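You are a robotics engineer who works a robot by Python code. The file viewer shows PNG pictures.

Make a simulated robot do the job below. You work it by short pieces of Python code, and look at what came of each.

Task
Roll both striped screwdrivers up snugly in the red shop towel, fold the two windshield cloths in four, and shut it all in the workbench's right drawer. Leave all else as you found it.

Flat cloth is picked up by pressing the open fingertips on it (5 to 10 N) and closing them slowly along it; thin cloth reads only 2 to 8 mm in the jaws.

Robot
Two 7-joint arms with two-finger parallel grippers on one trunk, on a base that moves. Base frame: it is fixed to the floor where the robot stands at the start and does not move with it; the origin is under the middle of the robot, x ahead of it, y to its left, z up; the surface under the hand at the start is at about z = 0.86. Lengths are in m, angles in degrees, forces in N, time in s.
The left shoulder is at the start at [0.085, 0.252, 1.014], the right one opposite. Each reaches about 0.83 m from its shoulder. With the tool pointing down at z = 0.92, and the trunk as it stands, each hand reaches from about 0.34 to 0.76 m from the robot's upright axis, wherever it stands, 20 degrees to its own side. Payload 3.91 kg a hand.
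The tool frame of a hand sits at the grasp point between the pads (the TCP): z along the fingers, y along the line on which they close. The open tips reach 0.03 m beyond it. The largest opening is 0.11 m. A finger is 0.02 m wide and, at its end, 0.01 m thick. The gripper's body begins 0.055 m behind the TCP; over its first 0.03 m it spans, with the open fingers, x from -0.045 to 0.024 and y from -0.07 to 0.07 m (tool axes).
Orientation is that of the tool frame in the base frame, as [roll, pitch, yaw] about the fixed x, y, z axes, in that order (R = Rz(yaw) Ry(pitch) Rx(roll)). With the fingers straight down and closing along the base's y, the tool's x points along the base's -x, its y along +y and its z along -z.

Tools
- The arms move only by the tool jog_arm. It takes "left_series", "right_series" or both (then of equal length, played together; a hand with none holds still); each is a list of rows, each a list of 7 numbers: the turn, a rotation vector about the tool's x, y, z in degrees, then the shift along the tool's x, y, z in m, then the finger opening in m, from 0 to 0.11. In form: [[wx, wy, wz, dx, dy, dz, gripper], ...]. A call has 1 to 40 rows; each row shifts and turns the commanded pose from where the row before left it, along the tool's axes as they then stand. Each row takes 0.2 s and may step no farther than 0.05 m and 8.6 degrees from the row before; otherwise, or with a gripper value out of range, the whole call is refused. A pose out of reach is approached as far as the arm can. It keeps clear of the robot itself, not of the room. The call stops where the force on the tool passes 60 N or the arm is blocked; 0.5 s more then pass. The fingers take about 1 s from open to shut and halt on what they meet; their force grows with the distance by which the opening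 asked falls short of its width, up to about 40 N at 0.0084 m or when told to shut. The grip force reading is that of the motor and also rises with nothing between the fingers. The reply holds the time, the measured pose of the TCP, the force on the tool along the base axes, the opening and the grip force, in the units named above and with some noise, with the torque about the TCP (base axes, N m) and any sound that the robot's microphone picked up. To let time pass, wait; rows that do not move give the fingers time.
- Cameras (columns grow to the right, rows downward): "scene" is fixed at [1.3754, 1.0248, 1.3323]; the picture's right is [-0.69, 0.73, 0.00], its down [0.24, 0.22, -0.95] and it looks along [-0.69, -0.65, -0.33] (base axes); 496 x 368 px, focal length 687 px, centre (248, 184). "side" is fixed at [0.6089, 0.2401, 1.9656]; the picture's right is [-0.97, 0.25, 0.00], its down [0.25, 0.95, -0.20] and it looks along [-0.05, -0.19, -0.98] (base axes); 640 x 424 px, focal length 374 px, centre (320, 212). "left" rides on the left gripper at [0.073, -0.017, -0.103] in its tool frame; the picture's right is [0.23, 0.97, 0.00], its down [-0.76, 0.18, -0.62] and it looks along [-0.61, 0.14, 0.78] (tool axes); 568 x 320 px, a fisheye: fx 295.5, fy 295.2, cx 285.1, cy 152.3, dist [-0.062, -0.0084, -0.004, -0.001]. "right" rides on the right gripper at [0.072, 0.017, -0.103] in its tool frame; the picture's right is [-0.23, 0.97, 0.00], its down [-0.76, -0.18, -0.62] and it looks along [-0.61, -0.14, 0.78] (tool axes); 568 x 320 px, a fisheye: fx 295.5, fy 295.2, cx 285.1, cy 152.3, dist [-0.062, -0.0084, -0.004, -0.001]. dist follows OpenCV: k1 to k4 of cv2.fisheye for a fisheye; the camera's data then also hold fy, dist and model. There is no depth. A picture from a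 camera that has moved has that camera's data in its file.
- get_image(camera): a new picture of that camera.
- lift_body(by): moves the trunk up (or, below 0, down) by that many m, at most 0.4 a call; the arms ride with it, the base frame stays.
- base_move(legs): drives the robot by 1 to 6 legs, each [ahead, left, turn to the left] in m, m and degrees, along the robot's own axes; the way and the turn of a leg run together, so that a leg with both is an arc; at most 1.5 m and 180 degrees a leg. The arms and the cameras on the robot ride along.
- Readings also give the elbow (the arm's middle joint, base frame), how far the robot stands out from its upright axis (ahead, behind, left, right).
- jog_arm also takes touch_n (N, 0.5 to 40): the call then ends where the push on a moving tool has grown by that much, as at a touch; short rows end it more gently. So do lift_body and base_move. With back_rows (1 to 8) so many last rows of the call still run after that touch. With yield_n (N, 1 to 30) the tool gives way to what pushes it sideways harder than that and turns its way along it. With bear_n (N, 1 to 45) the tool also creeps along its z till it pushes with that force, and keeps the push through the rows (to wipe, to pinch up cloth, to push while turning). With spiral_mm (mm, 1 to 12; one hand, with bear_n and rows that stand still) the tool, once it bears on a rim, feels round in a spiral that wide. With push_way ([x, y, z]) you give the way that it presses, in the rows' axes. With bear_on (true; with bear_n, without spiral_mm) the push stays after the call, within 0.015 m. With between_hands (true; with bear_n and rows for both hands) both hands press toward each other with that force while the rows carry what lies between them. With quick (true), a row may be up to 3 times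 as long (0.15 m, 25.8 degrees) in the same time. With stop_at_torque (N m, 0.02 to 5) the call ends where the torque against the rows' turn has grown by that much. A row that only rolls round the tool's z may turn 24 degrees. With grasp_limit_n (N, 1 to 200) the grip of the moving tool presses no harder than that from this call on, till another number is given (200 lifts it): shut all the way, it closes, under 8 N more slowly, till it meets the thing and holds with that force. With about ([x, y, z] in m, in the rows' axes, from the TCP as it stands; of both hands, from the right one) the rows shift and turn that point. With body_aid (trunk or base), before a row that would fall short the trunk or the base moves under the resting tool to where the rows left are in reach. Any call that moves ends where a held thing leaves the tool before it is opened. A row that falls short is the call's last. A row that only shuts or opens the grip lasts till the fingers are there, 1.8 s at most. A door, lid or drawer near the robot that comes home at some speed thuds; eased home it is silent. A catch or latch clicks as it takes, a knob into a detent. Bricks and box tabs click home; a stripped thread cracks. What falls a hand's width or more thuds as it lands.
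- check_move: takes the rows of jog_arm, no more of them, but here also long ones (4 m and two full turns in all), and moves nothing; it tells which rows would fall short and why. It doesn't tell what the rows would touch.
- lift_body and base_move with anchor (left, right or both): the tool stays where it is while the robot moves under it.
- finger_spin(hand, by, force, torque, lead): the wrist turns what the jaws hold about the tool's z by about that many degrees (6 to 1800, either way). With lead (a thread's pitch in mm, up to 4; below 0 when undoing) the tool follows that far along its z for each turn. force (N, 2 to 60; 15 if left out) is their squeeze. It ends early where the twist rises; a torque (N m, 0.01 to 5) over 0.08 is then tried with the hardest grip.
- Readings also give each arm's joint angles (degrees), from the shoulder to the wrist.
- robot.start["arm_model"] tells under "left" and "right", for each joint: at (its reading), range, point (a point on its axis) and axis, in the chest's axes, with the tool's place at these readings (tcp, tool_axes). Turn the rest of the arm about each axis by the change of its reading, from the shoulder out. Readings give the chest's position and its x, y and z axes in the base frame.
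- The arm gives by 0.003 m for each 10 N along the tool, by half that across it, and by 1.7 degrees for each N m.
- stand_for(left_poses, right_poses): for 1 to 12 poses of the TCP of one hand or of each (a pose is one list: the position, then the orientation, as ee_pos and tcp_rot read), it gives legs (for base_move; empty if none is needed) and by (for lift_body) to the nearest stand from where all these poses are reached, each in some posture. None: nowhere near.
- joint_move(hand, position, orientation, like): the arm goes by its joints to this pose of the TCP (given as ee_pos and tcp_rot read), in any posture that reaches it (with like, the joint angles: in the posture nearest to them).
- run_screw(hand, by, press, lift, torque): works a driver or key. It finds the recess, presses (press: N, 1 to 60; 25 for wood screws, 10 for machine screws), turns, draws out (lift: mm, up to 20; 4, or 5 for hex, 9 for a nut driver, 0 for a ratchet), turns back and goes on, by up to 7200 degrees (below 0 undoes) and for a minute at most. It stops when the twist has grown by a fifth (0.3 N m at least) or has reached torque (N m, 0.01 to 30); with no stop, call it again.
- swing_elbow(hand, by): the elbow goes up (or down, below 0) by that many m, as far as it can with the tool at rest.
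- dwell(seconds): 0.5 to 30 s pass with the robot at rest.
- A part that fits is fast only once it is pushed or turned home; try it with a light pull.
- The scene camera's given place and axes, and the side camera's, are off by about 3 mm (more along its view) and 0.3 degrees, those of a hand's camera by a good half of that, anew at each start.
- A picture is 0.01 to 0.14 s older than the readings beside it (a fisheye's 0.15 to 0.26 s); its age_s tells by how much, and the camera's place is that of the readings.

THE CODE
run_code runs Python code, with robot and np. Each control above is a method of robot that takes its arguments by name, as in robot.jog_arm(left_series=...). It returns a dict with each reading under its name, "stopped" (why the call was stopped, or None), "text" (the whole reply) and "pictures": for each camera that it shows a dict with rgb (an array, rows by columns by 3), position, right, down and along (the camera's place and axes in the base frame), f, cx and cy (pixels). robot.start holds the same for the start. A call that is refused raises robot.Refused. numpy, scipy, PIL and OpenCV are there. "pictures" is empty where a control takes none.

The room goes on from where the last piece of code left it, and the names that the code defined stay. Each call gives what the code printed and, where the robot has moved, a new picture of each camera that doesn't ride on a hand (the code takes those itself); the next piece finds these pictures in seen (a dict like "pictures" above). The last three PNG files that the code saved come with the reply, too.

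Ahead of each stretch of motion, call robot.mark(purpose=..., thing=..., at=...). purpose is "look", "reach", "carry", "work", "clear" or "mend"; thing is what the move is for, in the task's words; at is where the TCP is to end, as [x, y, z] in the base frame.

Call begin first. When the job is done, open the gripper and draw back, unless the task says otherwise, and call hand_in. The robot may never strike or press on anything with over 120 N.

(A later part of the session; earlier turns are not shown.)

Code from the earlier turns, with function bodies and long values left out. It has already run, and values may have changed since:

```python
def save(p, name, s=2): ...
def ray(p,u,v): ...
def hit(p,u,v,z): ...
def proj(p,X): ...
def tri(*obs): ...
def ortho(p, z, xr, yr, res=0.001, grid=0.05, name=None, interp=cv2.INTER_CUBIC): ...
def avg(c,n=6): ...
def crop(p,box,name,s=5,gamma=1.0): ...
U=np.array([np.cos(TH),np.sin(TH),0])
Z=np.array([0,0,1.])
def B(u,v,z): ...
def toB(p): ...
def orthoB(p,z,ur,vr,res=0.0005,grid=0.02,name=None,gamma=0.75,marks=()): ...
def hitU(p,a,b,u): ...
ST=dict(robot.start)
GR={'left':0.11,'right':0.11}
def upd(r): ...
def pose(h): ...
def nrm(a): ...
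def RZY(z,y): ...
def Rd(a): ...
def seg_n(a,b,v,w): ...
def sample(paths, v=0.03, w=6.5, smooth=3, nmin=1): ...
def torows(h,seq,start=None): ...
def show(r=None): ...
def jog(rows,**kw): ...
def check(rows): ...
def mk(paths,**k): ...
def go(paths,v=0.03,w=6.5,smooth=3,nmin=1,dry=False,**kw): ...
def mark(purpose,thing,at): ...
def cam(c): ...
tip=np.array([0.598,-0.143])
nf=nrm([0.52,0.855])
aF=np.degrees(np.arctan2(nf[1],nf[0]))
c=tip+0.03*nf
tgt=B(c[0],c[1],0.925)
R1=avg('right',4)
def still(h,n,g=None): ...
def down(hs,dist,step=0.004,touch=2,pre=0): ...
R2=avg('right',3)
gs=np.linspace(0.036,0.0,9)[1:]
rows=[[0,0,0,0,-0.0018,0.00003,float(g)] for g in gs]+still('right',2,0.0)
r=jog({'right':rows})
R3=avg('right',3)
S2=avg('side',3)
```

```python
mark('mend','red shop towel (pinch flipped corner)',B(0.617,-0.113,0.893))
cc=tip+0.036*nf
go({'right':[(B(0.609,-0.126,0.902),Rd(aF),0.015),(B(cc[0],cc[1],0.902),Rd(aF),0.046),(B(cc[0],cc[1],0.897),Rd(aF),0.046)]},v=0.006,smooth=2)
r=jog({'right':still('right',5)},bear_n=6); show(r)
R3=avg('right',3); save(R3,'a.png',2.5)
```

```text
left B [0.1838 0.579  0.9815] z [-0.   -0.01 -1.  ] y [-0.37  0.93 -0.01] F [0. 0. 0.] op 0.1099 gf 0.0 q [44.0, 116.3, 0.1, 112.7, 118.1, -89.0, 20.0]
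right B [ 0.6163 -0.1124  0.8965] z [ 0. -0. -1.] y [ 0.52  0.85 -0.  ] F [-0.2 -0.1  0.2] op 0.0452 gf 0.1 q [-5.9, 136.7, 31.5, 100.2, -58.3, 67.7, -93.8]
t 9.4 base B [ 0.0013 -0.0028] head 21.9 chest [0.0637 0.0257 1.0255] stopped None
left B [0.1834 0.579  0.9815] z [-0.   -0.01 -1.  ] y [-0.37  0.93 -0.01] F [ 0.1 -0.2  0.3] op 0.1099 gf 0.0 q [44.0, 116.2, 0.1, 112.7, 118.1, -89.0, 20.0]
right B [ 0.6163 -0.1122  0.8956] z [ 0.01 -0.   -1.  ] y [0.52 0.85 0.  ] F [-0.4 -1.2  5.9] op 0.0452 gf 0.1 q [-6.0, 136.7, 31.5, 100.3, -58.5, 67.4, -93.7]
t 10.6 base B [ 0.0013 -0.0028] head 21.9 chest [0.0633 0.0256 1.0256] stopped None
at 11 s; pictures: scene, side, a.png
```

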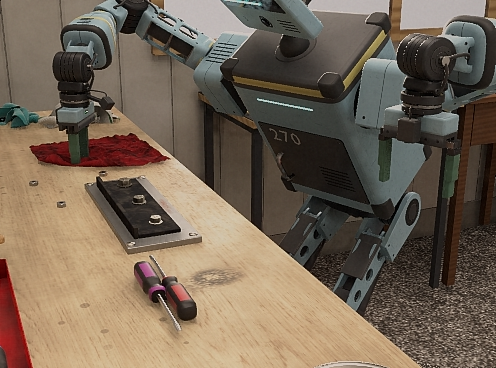

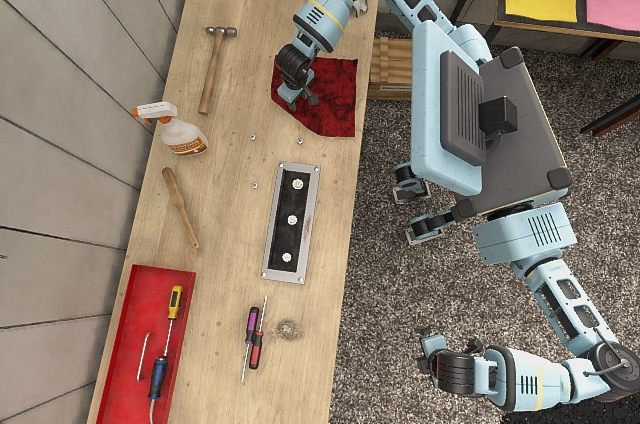

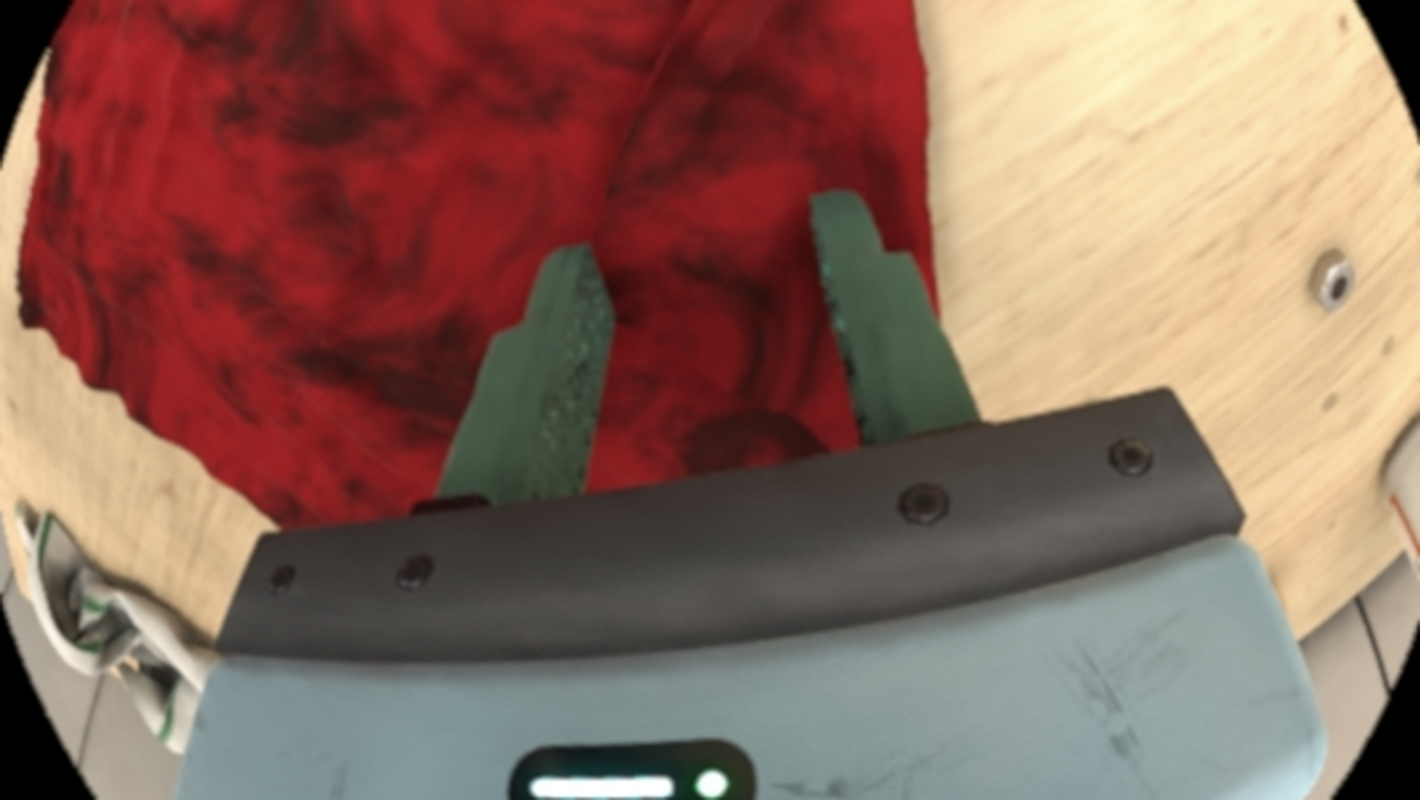

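```python
def pinch(hs,bear=6,n=10,shift=0.0):
    rows={}
    for h in hs:
        g0=GR[h]; gs=np.linspace(g0,0,n+1)[1:]
        sh=shift[h] if isinstance(shift,dict) else shift
        rows[h]=[[0,0,0,0,sh/n,0,float(g)] for g in gs]+[[0,0,0,0,0,0,0.0]]*3
    r=jog(rows,bear_n=bear); show(r); return r
mark('work','red shop towel (pinch flipped corner)',pose('right')[0])
r=pinch(['right'],6,10)
R3=avg('right',3); save(R3,'a.png',2.5)
S2=avg('side',3); crop(S2,(250,30,390,160),'b.png',7,0.7)
```

```text
left B [0.1834 0.5792 0.9815] z [-0.   -0.01 -1.  ] y [-0.37  0.93 -0.01] F [ 0.2 -0.1  0.1] op 0.1099 gf 0.1 q [44.0, 116.3, 0.1, 112.7, 118.1, -89.0, 20.0]
right B [ 0.6162 -0.1122  0.8956] z [ 0.01  0.   -1.  ] y [0.52 0.85 0.01] F [0.1 0.6 5.6] op 0.003 gf 40.3 q [-6.0, 136.5, 31.5, 100.3, -58.4, 67.3, -94.0]
t 15.4 base B [ 0.0013 -0.0028] head 21.9 chest [0.0633 0.0259 1.0256] stopped None
at 15 s; pictures: scene, side, a.png, b.png
```

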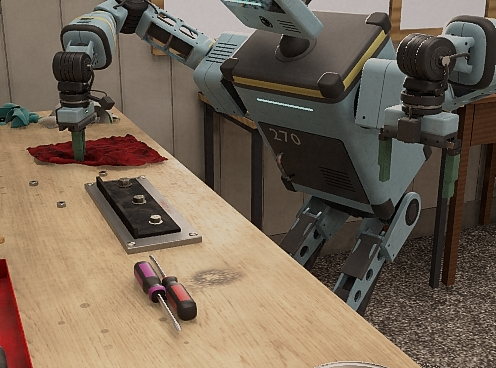

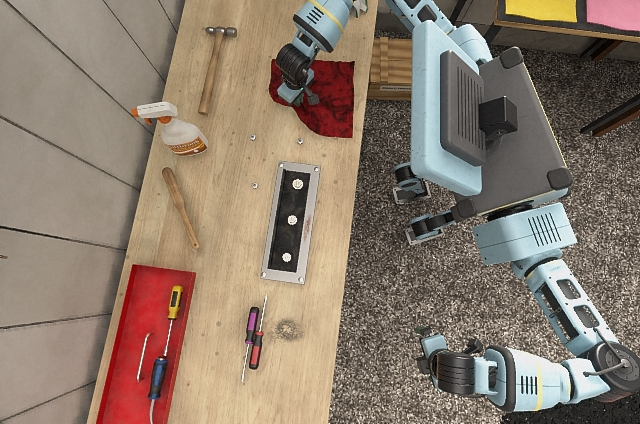

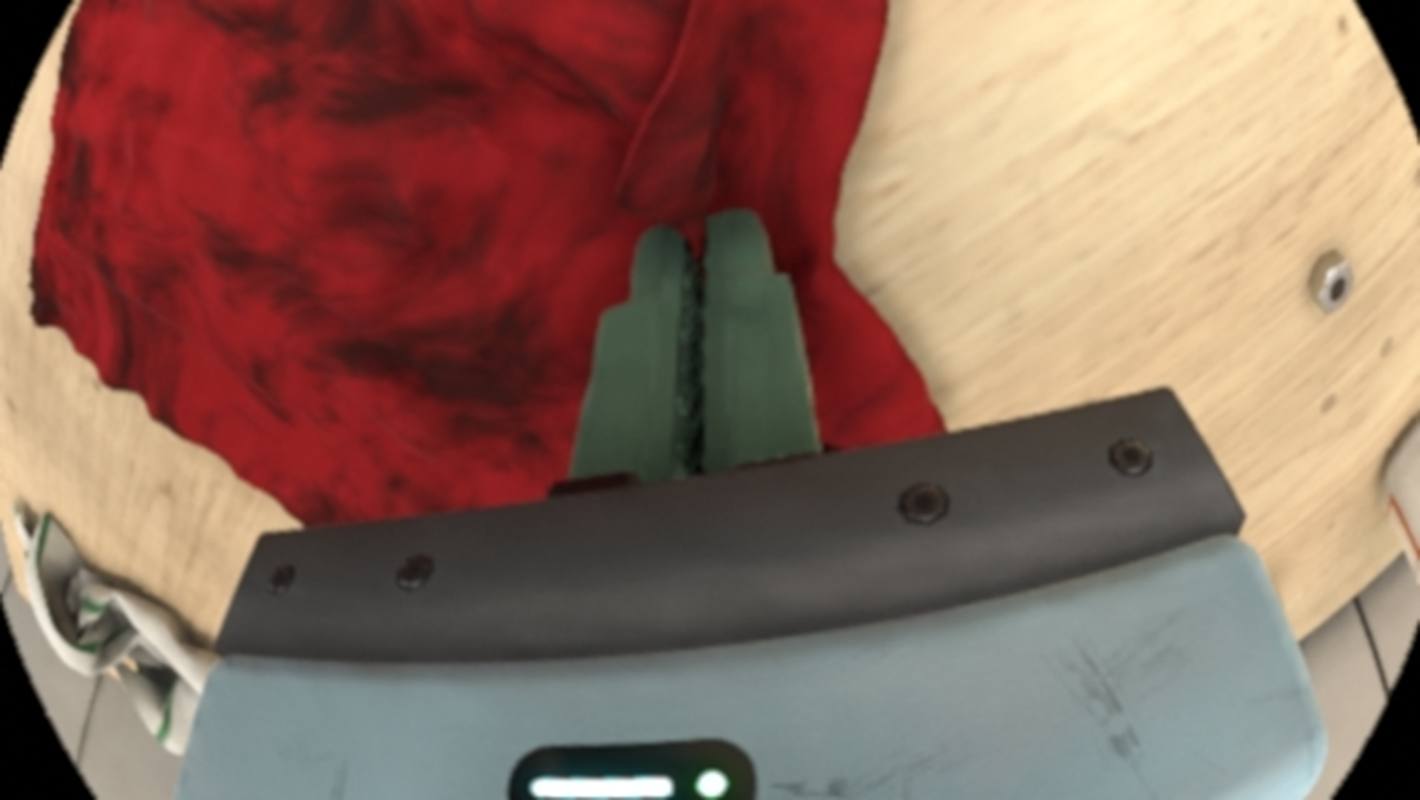

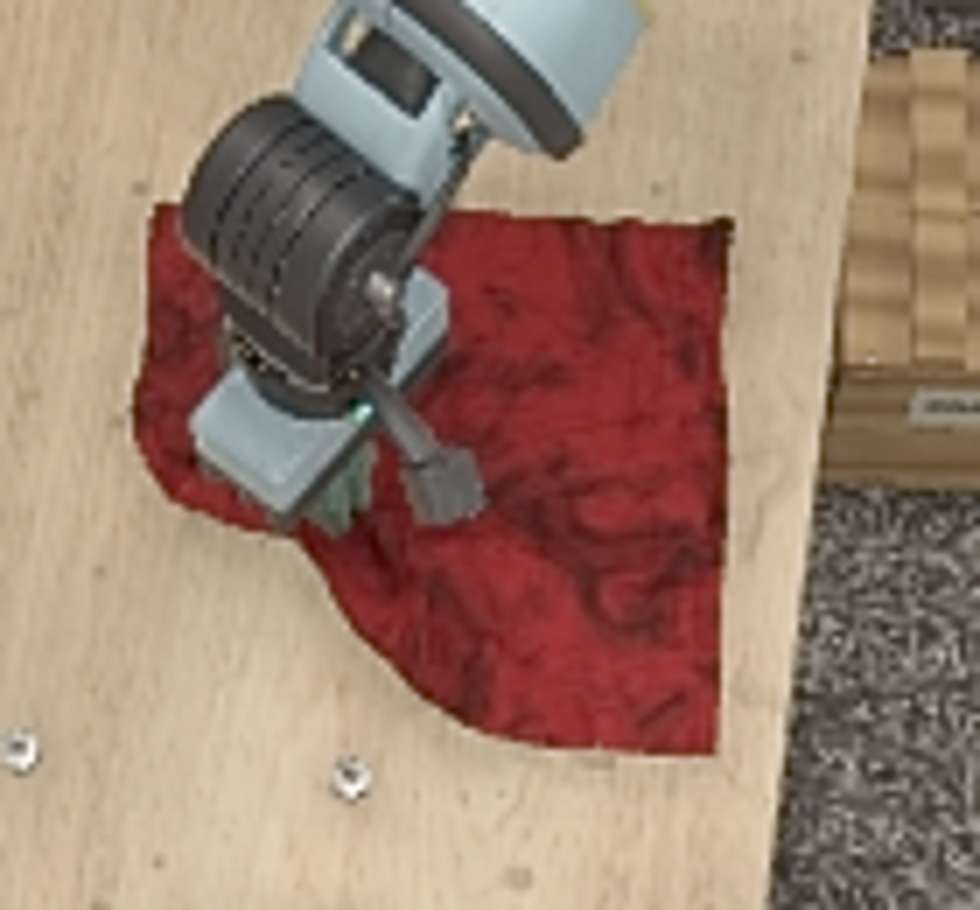

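```python
p,R=pose('right')
mark('work','red shop towel (turn corner back)',p+0.03*Z)
r=go({'right':[(p+0.03*Z+0.005*B(nf[0],nf[1],0),R,0.0)]},v=0.012,smooth=2)
R3=avg('right',3); crop(R3,(0,0,568,260),'a.png',2.5,0.7)
C2=avg('scene',4); crop(C2,(10,110,190,190),'b.png',8,0.7)
```

```text
left B [0.1839 0.5791 0.9816] z [-0.   -0.01 -1.  ] y [-0.37  0.93 -0.01] F [ 0.2 -0.   0.2] op 0.1099 gf 0.0 q [44.0, 116.2, 0.0, 112.7, 118.1, -88.9, 20.1]
right B [ 0.6198 -0.1083  0.922 ] z [ 0.  0. -1.] y [0.52 0.85 0.  ] F [-0.1  0.1 -0.1] op 0.003 gf 40.1 q [-6.4, 135.6, 36.4, 97.9, -58.5, 73.0, -93.8]
t 16.6 base B [ 0.0013 -0.0028] head 21.9 chest [0.0636 0.0259 1.0262] stopped None
at 17 s; pictures: scene, side, a.png, b.png
```

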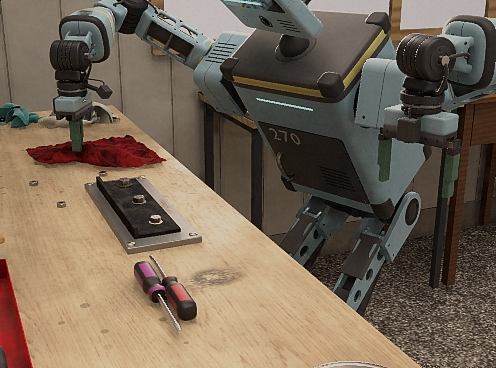

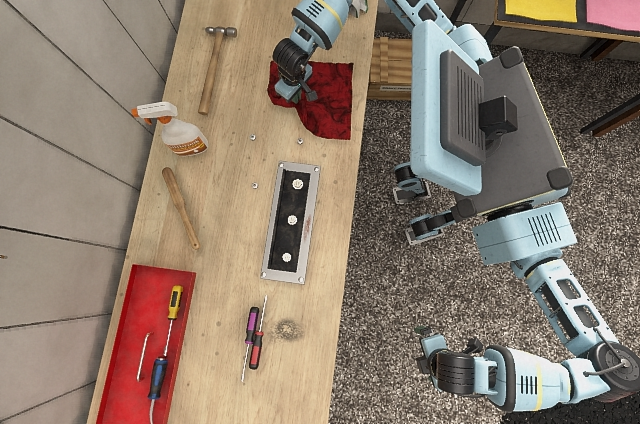

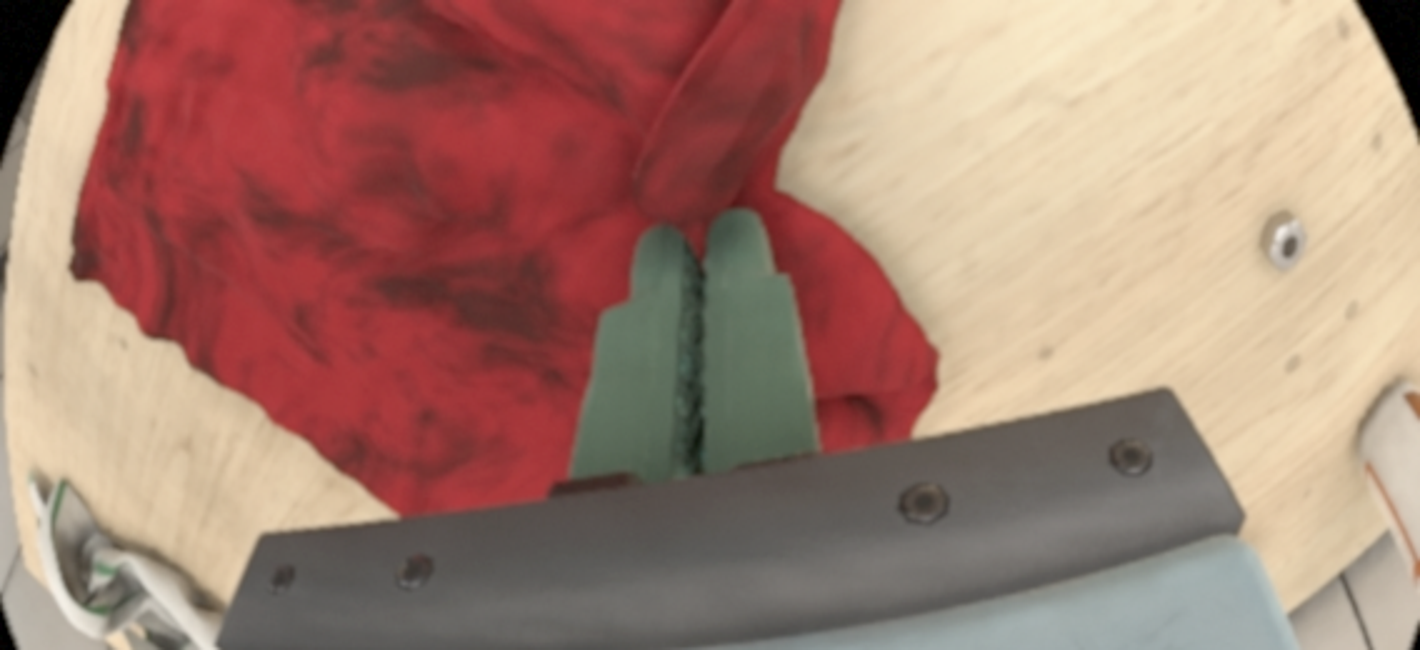

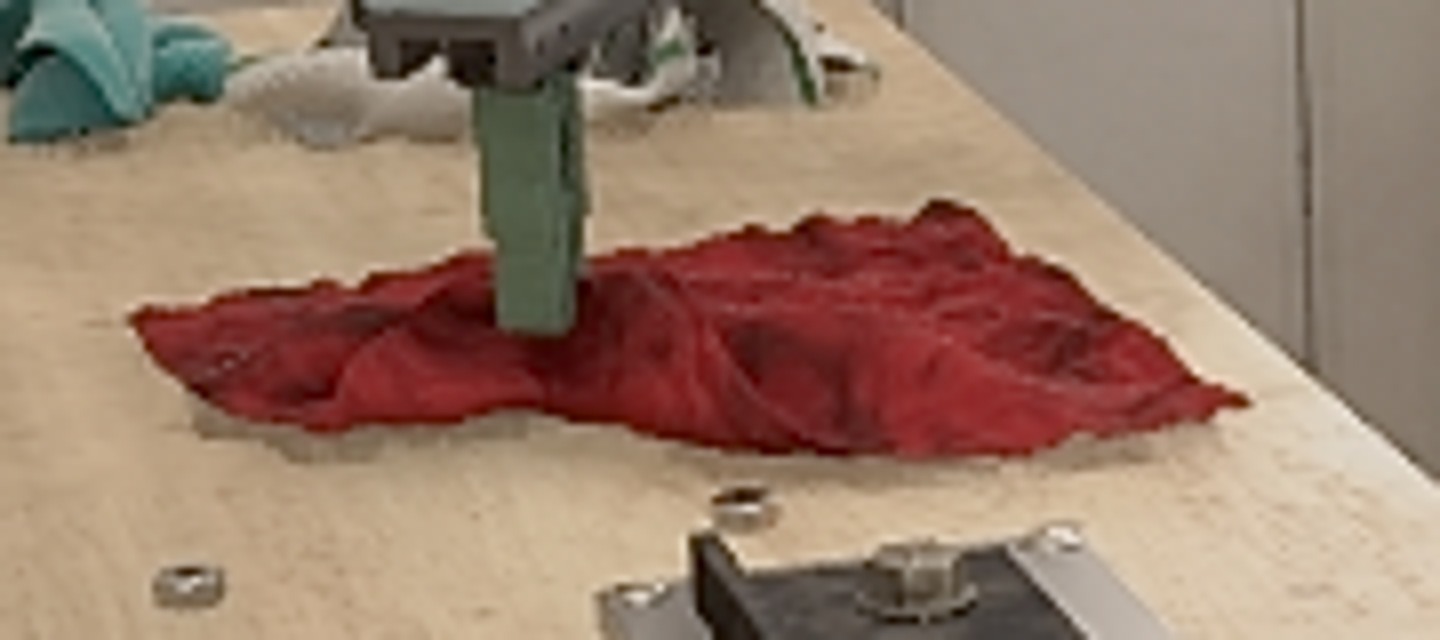

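```python
mark('mend','red shop towel (smooth back)',B(0.614,-0.116,0.896))
r=go({'right':[(B(0.613,-0.117,0.901),R,0.0)]},v=0.012,smooth=2)
rows=still('right',3,0.0)+[[0,0,0,0,0,0,float(g)] for g in np.linspace(0,0.056,9)[1:]]+still('right',1,0.056)
r=jog({'right':rows},bear_n=6); show(r); print(ST['right_torque'])
R3=avg('right',3); crop(R3,(0,0,568,260),'a.png',2.5,0.7)
C2=avg('scene',4); crop(C2,(10,110,190,190),'b.png',8,0.7)
```

```text
left B [0.1838 0.579  0.9814] z [-0.   -0.01 -1.  ] y [-0.37  0.93 -0.01] F [ 0.2 -0.1  0.5] op 0.1099 gf 0.1 q [44.0, 116.2, 0.0, 112.7, 118.0, -88.9, 20.1]
right B [ 0.613  -0.1169  0.9015] z [ 0.  0. -1.] y [0.52 0.85 0.  ] F [0.1 0.4 0.7] op 0.003 gf 40.6 q [-6.6, 133.8, 34.7, 101.0, -60.8, 70.4, -92.7]
t 17.6 base B [ 0.0013 -0.0028] head 21.9 chest [0.0636 0.0259 1.0262] stopped None
left B [0.1835 0.579  0.9815] z [-0.   -0.01 -1.  ] y [-0.37  0.93 -0.01] F [ 0.1 -0.1  0. ] op 0.1099 gf 0.0 q [44.0, 116.2, 0.0, 112.7, 118.0, -88.9, 20.1]
right B [ 0.6118 -0.1166  0.8952] z [ 0.01  0.   -1.  ] y [0.52 0.85 0.01] F [-0.2 -1.6  6.5] op 0.0554 gf 0.0 q [-6.9, 133.7, 34.3, 101.8, -61.7, 69.2, -91.9]
t 20.7 base B [ 0.0013 -0.0028] head 21.9 chest [0.0631 0.0259 1.0262] stopped None
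[0.02, 0.0, 0.0]
at 21 s; pictures: scene, side, a.png, b.png
```

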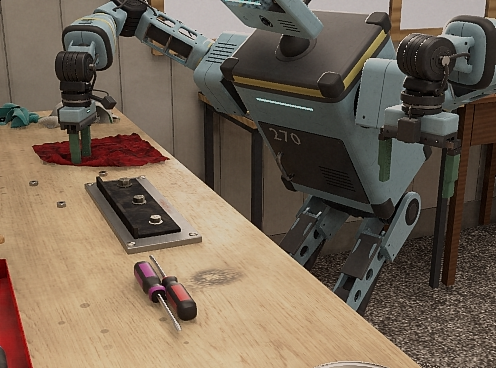

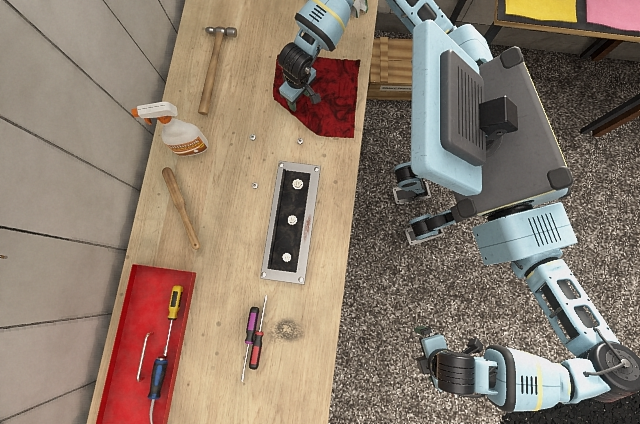

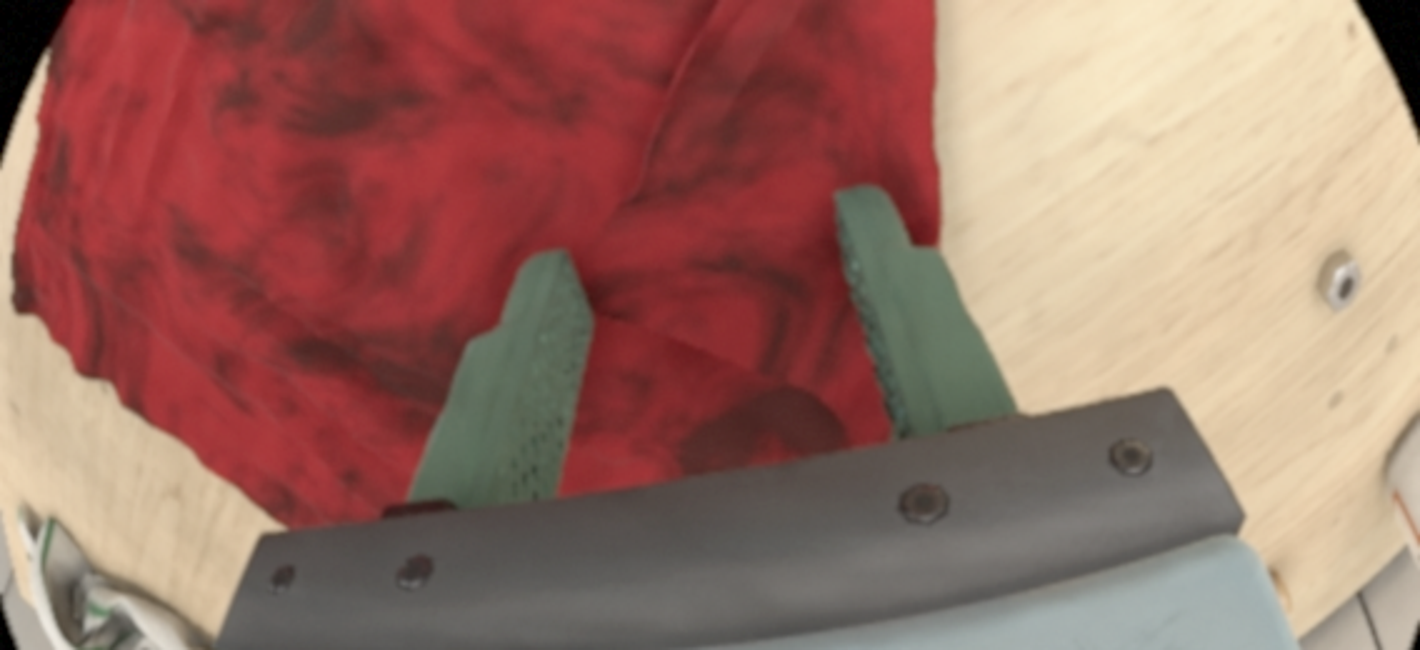

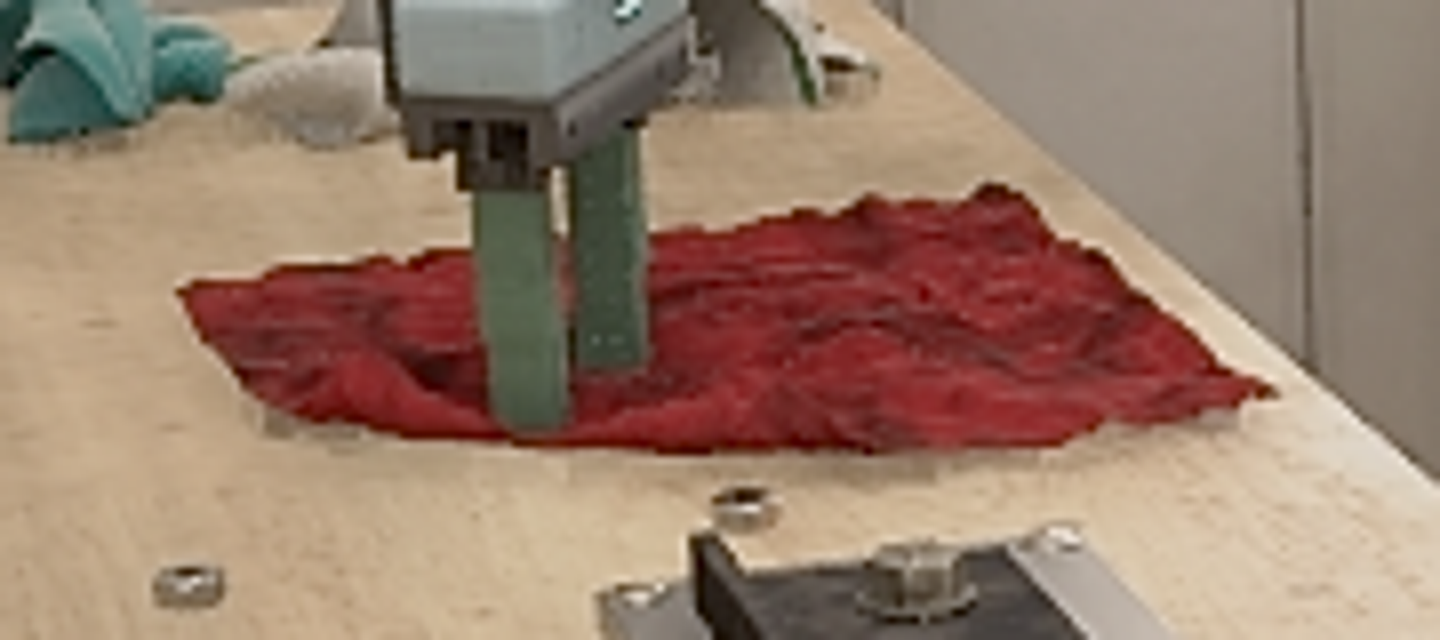

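```python
tip=np.array([0.5936,-0.1465]); c2=tip-0.02*nf
mark('reach','red shop towel (behind the flap tip)',B(c2[0],c2[1],0.894))
r=go({'right':[(B(0.612,-0.1166,0.906),Rd(aF),0.055),(B(c2[0],c2[1],0.908),Rd(aF),0.004),(B(c2[0],c2[1],0.902),Rd(aF),0.004)]},v=0.01,smooth=2)
R3=avg('right',4); crop(R3,(150,0,450,220),'a.png',4.5,0.6)
orthoB(R3,0.866,(0.52,0.70),(-0.22,-0.02),0.0002,0.02,'b.png',gamma=0.6,marks=[c2,tip]);
```

```text
left B [0.1839 0.5791 0.9814] z [-0.   -0.01 -1.  ] y [-0.37  0.93 -0.01] F [-0.1 -0.1  0.3] op 0.1099 gf 0.1 q [44.0, 116.2, 0.0, 112.7, 118.0, -88.9, 20.1]
right B [ 0.5842 -0.1648  0.8996] z [-0.  0. -1.] y [ 0.52  0.86 -0.  ] F [ 0.2 -0.  -0.1] op 0.0056 gf 0.0 q [1.2, 124.8, 29.5, 109.3, -65.1, 72.8, -92.7]
t 22.9 base B [ 0.0013 -0.0028] head 21.9 chest [0.0636 0.0259 1.0262] stopped None
at 23 s; pictures: scene, side, a.png, b.png
```

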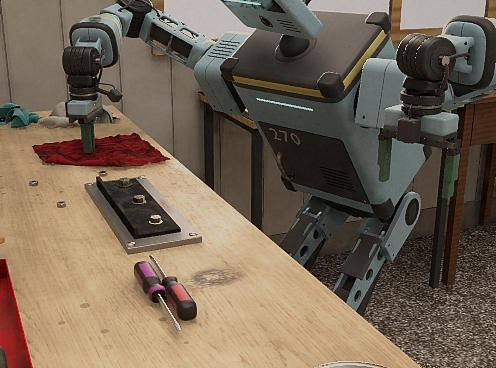

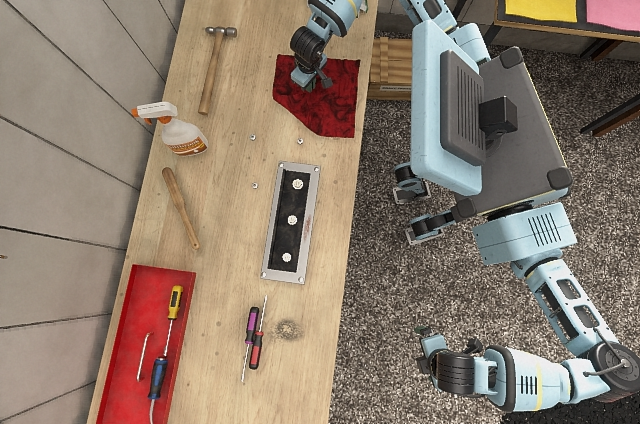

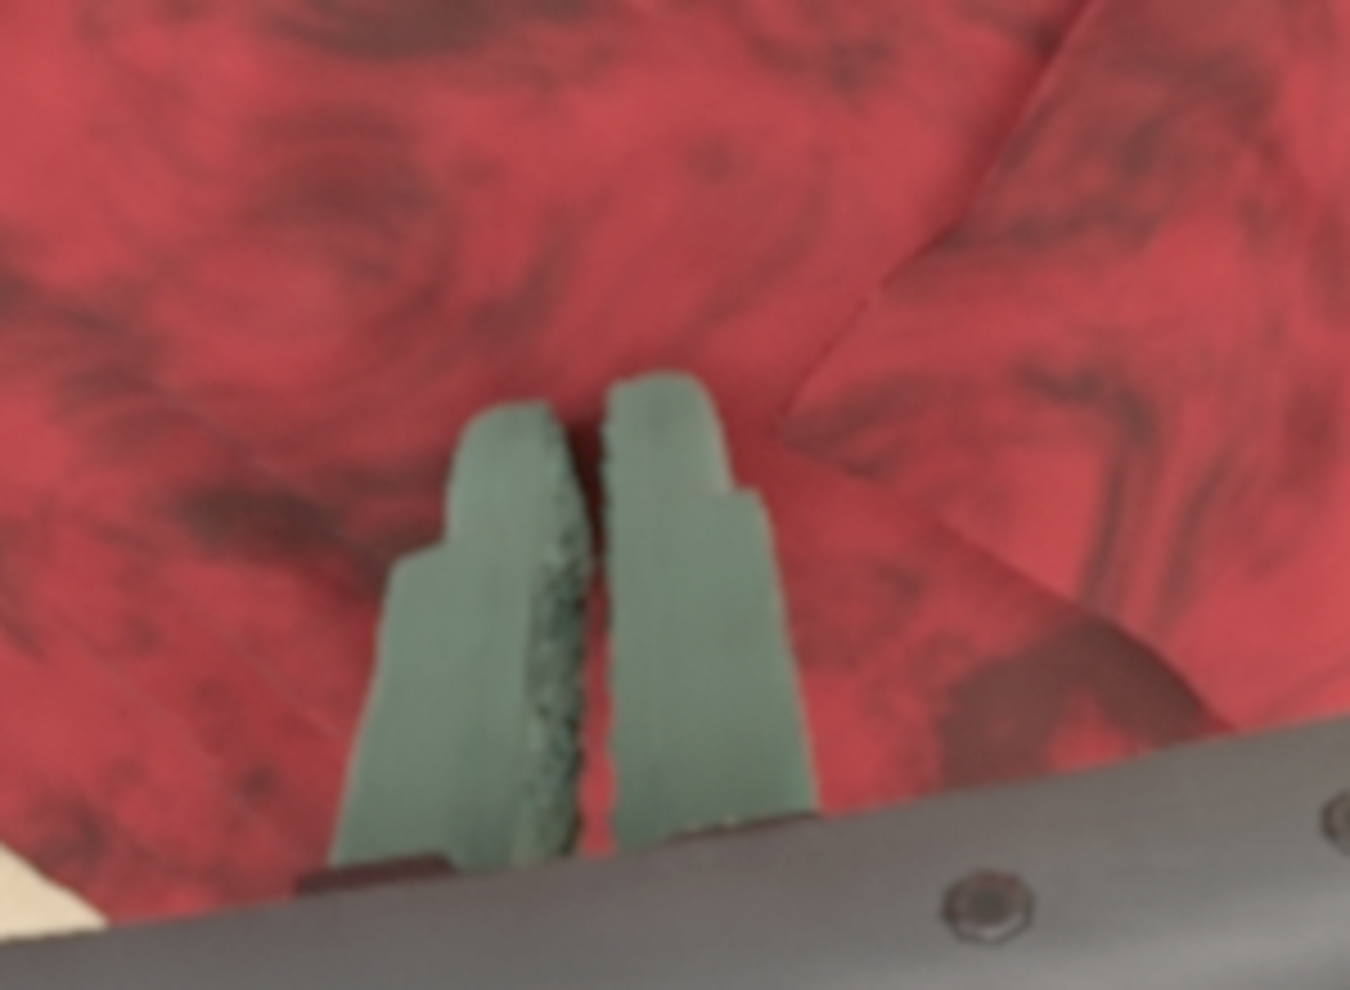

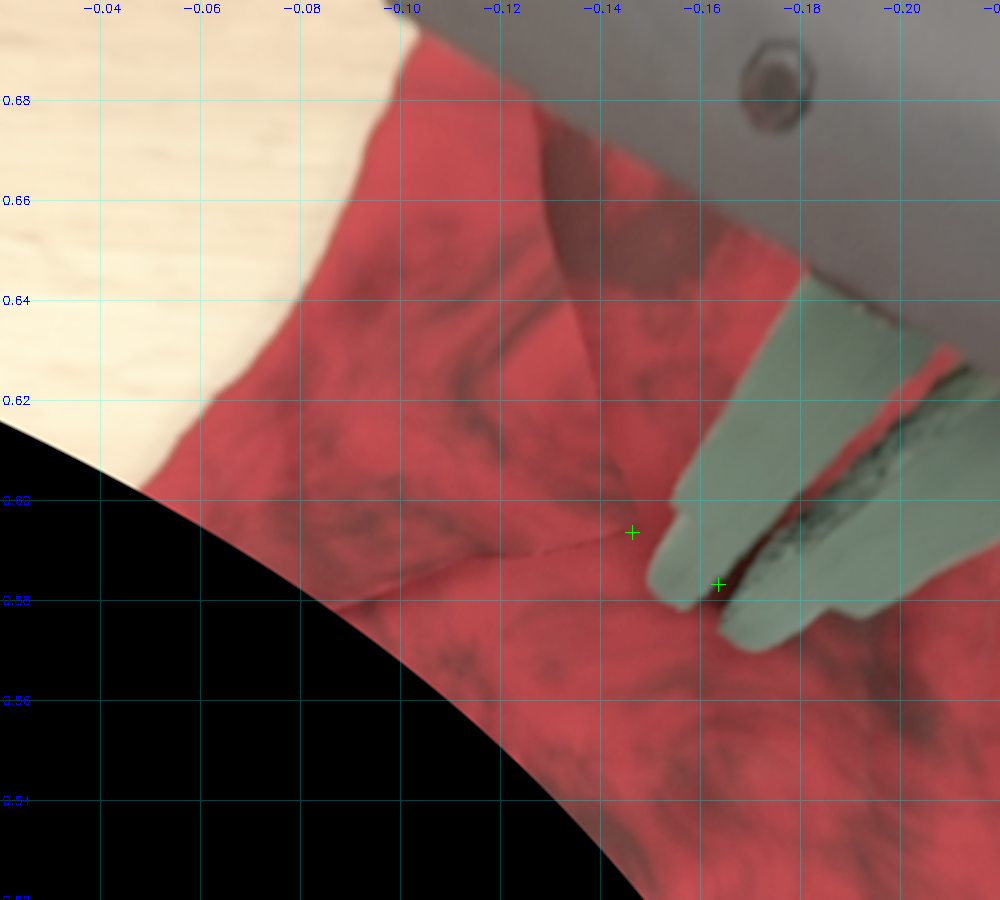

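```python
def cpose(h):
    p,R=pose(h); F=R.inv().apply(np.array(ST[h+'_wrist_force'],float))
    if np.linalg.norm(F)<2.5: return p,R
    return p-R.apply(F*np.array([0.00015,0.00015,0.0003])),R
def torows(h,seq,start=None):
    p,R=cpose(h) if start is None else start; rows=[]
    for q,S,g in seq:
        rows.append([*np.degrees((R.inv()*S).as_rotvec()),*R.inv().apply(q-p),float(np.clip(g,0,0.11))]); p,R=q,S
    return [[float(x) for x in r] for r in rows]
mark('work','red shop towel (push the flap back over)',B(c2[0]+0.055*nf[0],c2[1]+0.055*nf[1],0.894))
rows=[[0,0,0,0,0.002,0.002,0.005],[0,0,0,0,0.002,0.002,0.005]]+still('right',3,0.005)
rows+=[[0,0,0,0,0.0035,0,float(0.005+0.007*(i+1))] for i in range(7)]
r=jog({'right':rows},bear_n=4); show(r); print(ST['right_torque'])
R3=avg('right',4); crop(R3,(150,0,500,220),'a.png',4,0.6)
C2=avg('scene',4); crop(C2,(10,110,190,190),'b.png',8,0.7)
```

```text
left B [0.1836 0.579  0.9815] z [-0.   -0.01 -1.  ] y [-0.37  0.93 -0.01] F [0.  0.  0.4] op 0.1099 gf 0.0 q [44.0, 116.2, 0.0, 112.7, 118.0, -88.9, 20.1]
right B [ 0.5982 -0.1398  0.8949] z [ 0.  0. -1.] y [0.52 0.86 0.  ] F [-0.7 -1.   4. ] op 0.0535 gf 0.1 q [-3.5, 129.5, 32.0, 105.6, -63.2, 70.3, -92.6]
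t 25.7 base B [ 0.0013 -0.0028] head 21.9 chest [0.0633 0.0259 1.0262] stopped None
[0.02, -0.08, 0.0]
at 26 s; pictures: scene, side, a.png, b.png
```

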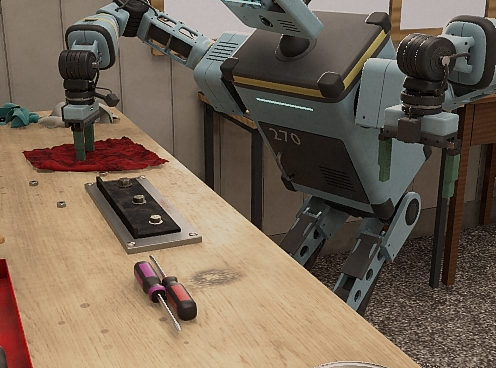

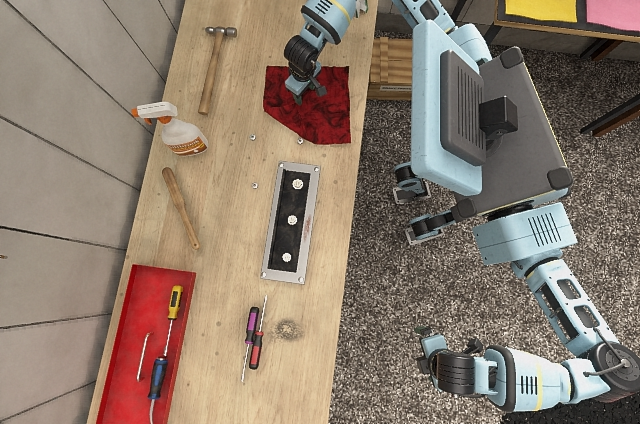

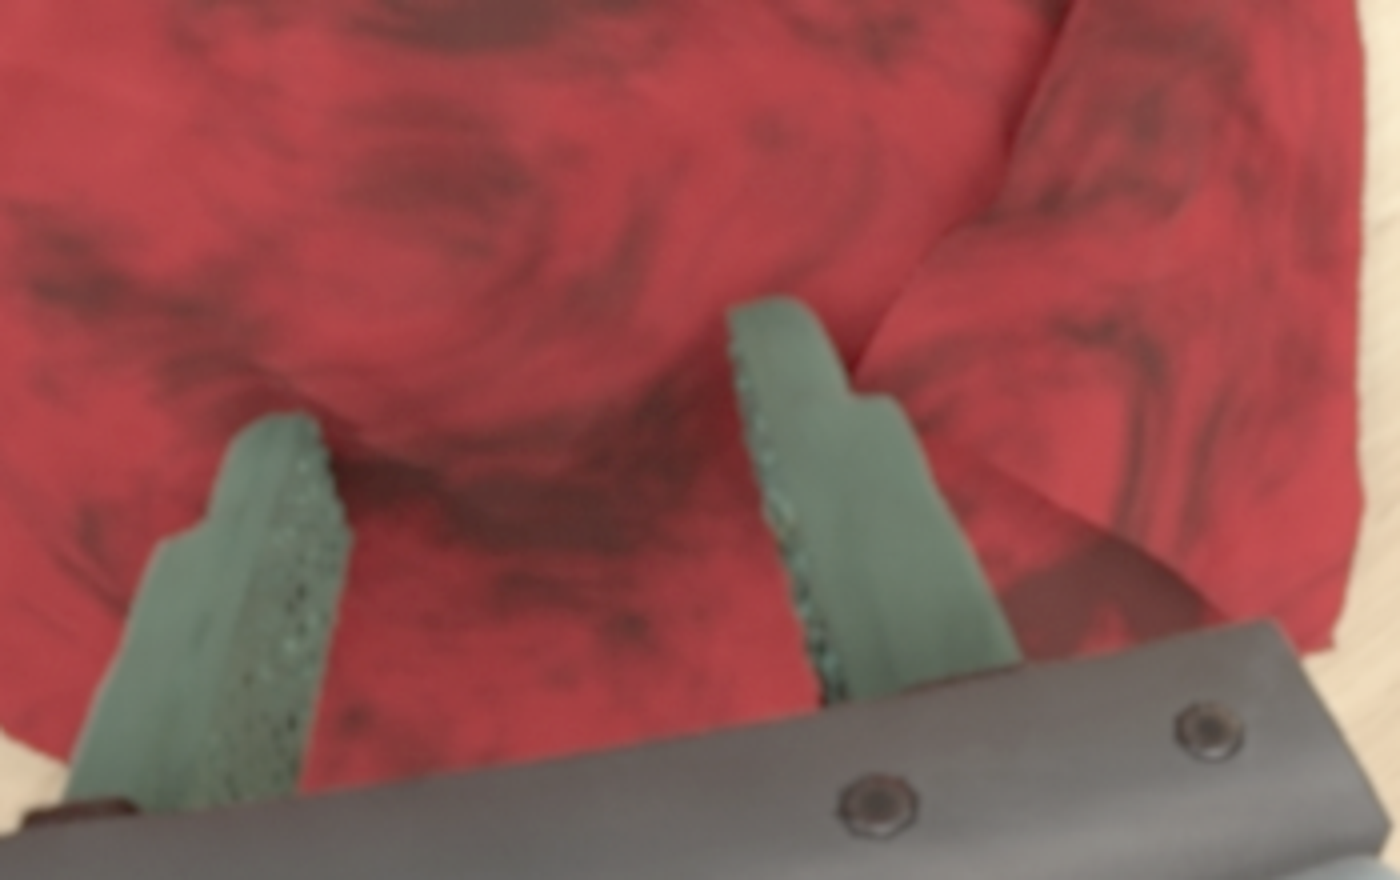

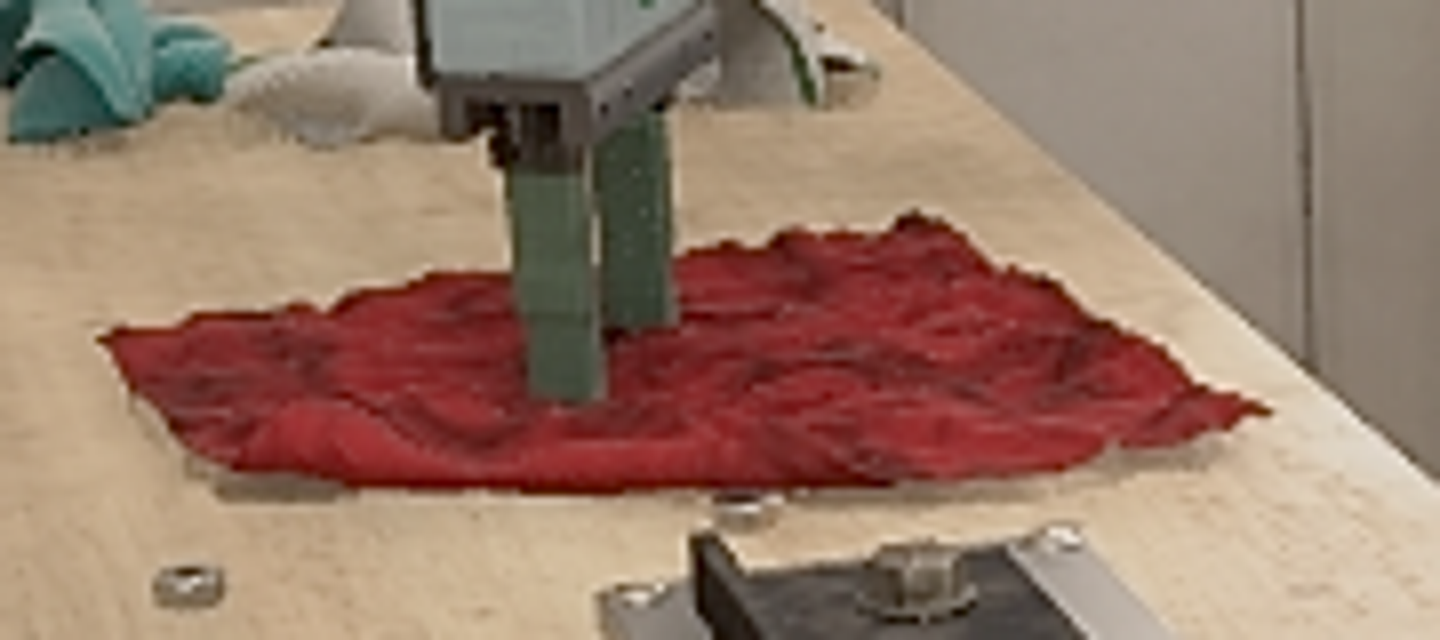

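```python
def loadpos(h):
    p,R=pose(h); F=R.inv().apply(np.array(ST[h+'_wrist_force'],float)); T=R.inv().apply(np.array(ST[h+'_torque'],float))
    # contact at (x,y,0.03)
    return dict(F=F.round(2), y=round((T[0]+0.03*F[1])/F[2],4), x=round((0.03*F[0]-T[1])/F[2],4))
print(loadpos('right'))
mark('mend','red shop towel (push the flap back over)',B(0.584,-0.164,0.895))
g=GR['right']
rows=[[-0.3,0,0,0,0,0,g],[-0.3,0,0,0,0,0,g]]+still('right',1,g)
rows+=[[0.03,0,0,0,-0.0035,0,float(g+0.007*(i+1))] for i in range(4)]
r=jog({'right':rows},bear_n=4); show(r); print(loadpos('right'))
R3=avg('right',4); crop(R3,(120,0,520,220),'a.png',3.5,0.6)
C2=avg('scene',4); crop(C2,(10,110,190,190),'b.png',8,0.7)
```

```text
{'F': array([ 0.04, -1.21, -4.  ]), 'y': np.float64(0.028), 'x': np.float64(-0.0083)}
left B [0.1836 0.5792 0.9814] z [-0.   -0.01 -1.  ] y [-0.37  0.93 -0.01] F [ 0.1 -0.2  0.1] op 0.1099 gf 0.0 q [44.0, 116.2, 0.0, 112.7, 118.0, -88.9, 20.1]
right B [ 0.5919 -0.1505  0.8947] z [ 0.    0.01 -1.  ] y [0.52 0.85 0.01] F [0.8 1.1 4.2] op 0.0822 gf 0.1 q [-1.5, 127.2, 30.7, 107.6, -64.3, 70.7, -92.3]
t 27.5 base B [ 0.0013 -0.0028] head 21.9 chest [0.0635 0.026  1.0262] stopped None
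{'F': array([-0.15,  1.42, -4.19]), 'y': np.float64(-0.0207), 'x': np.float64(0.003)}
at 28 s; pictures: scene, side, a.png, b.png
```

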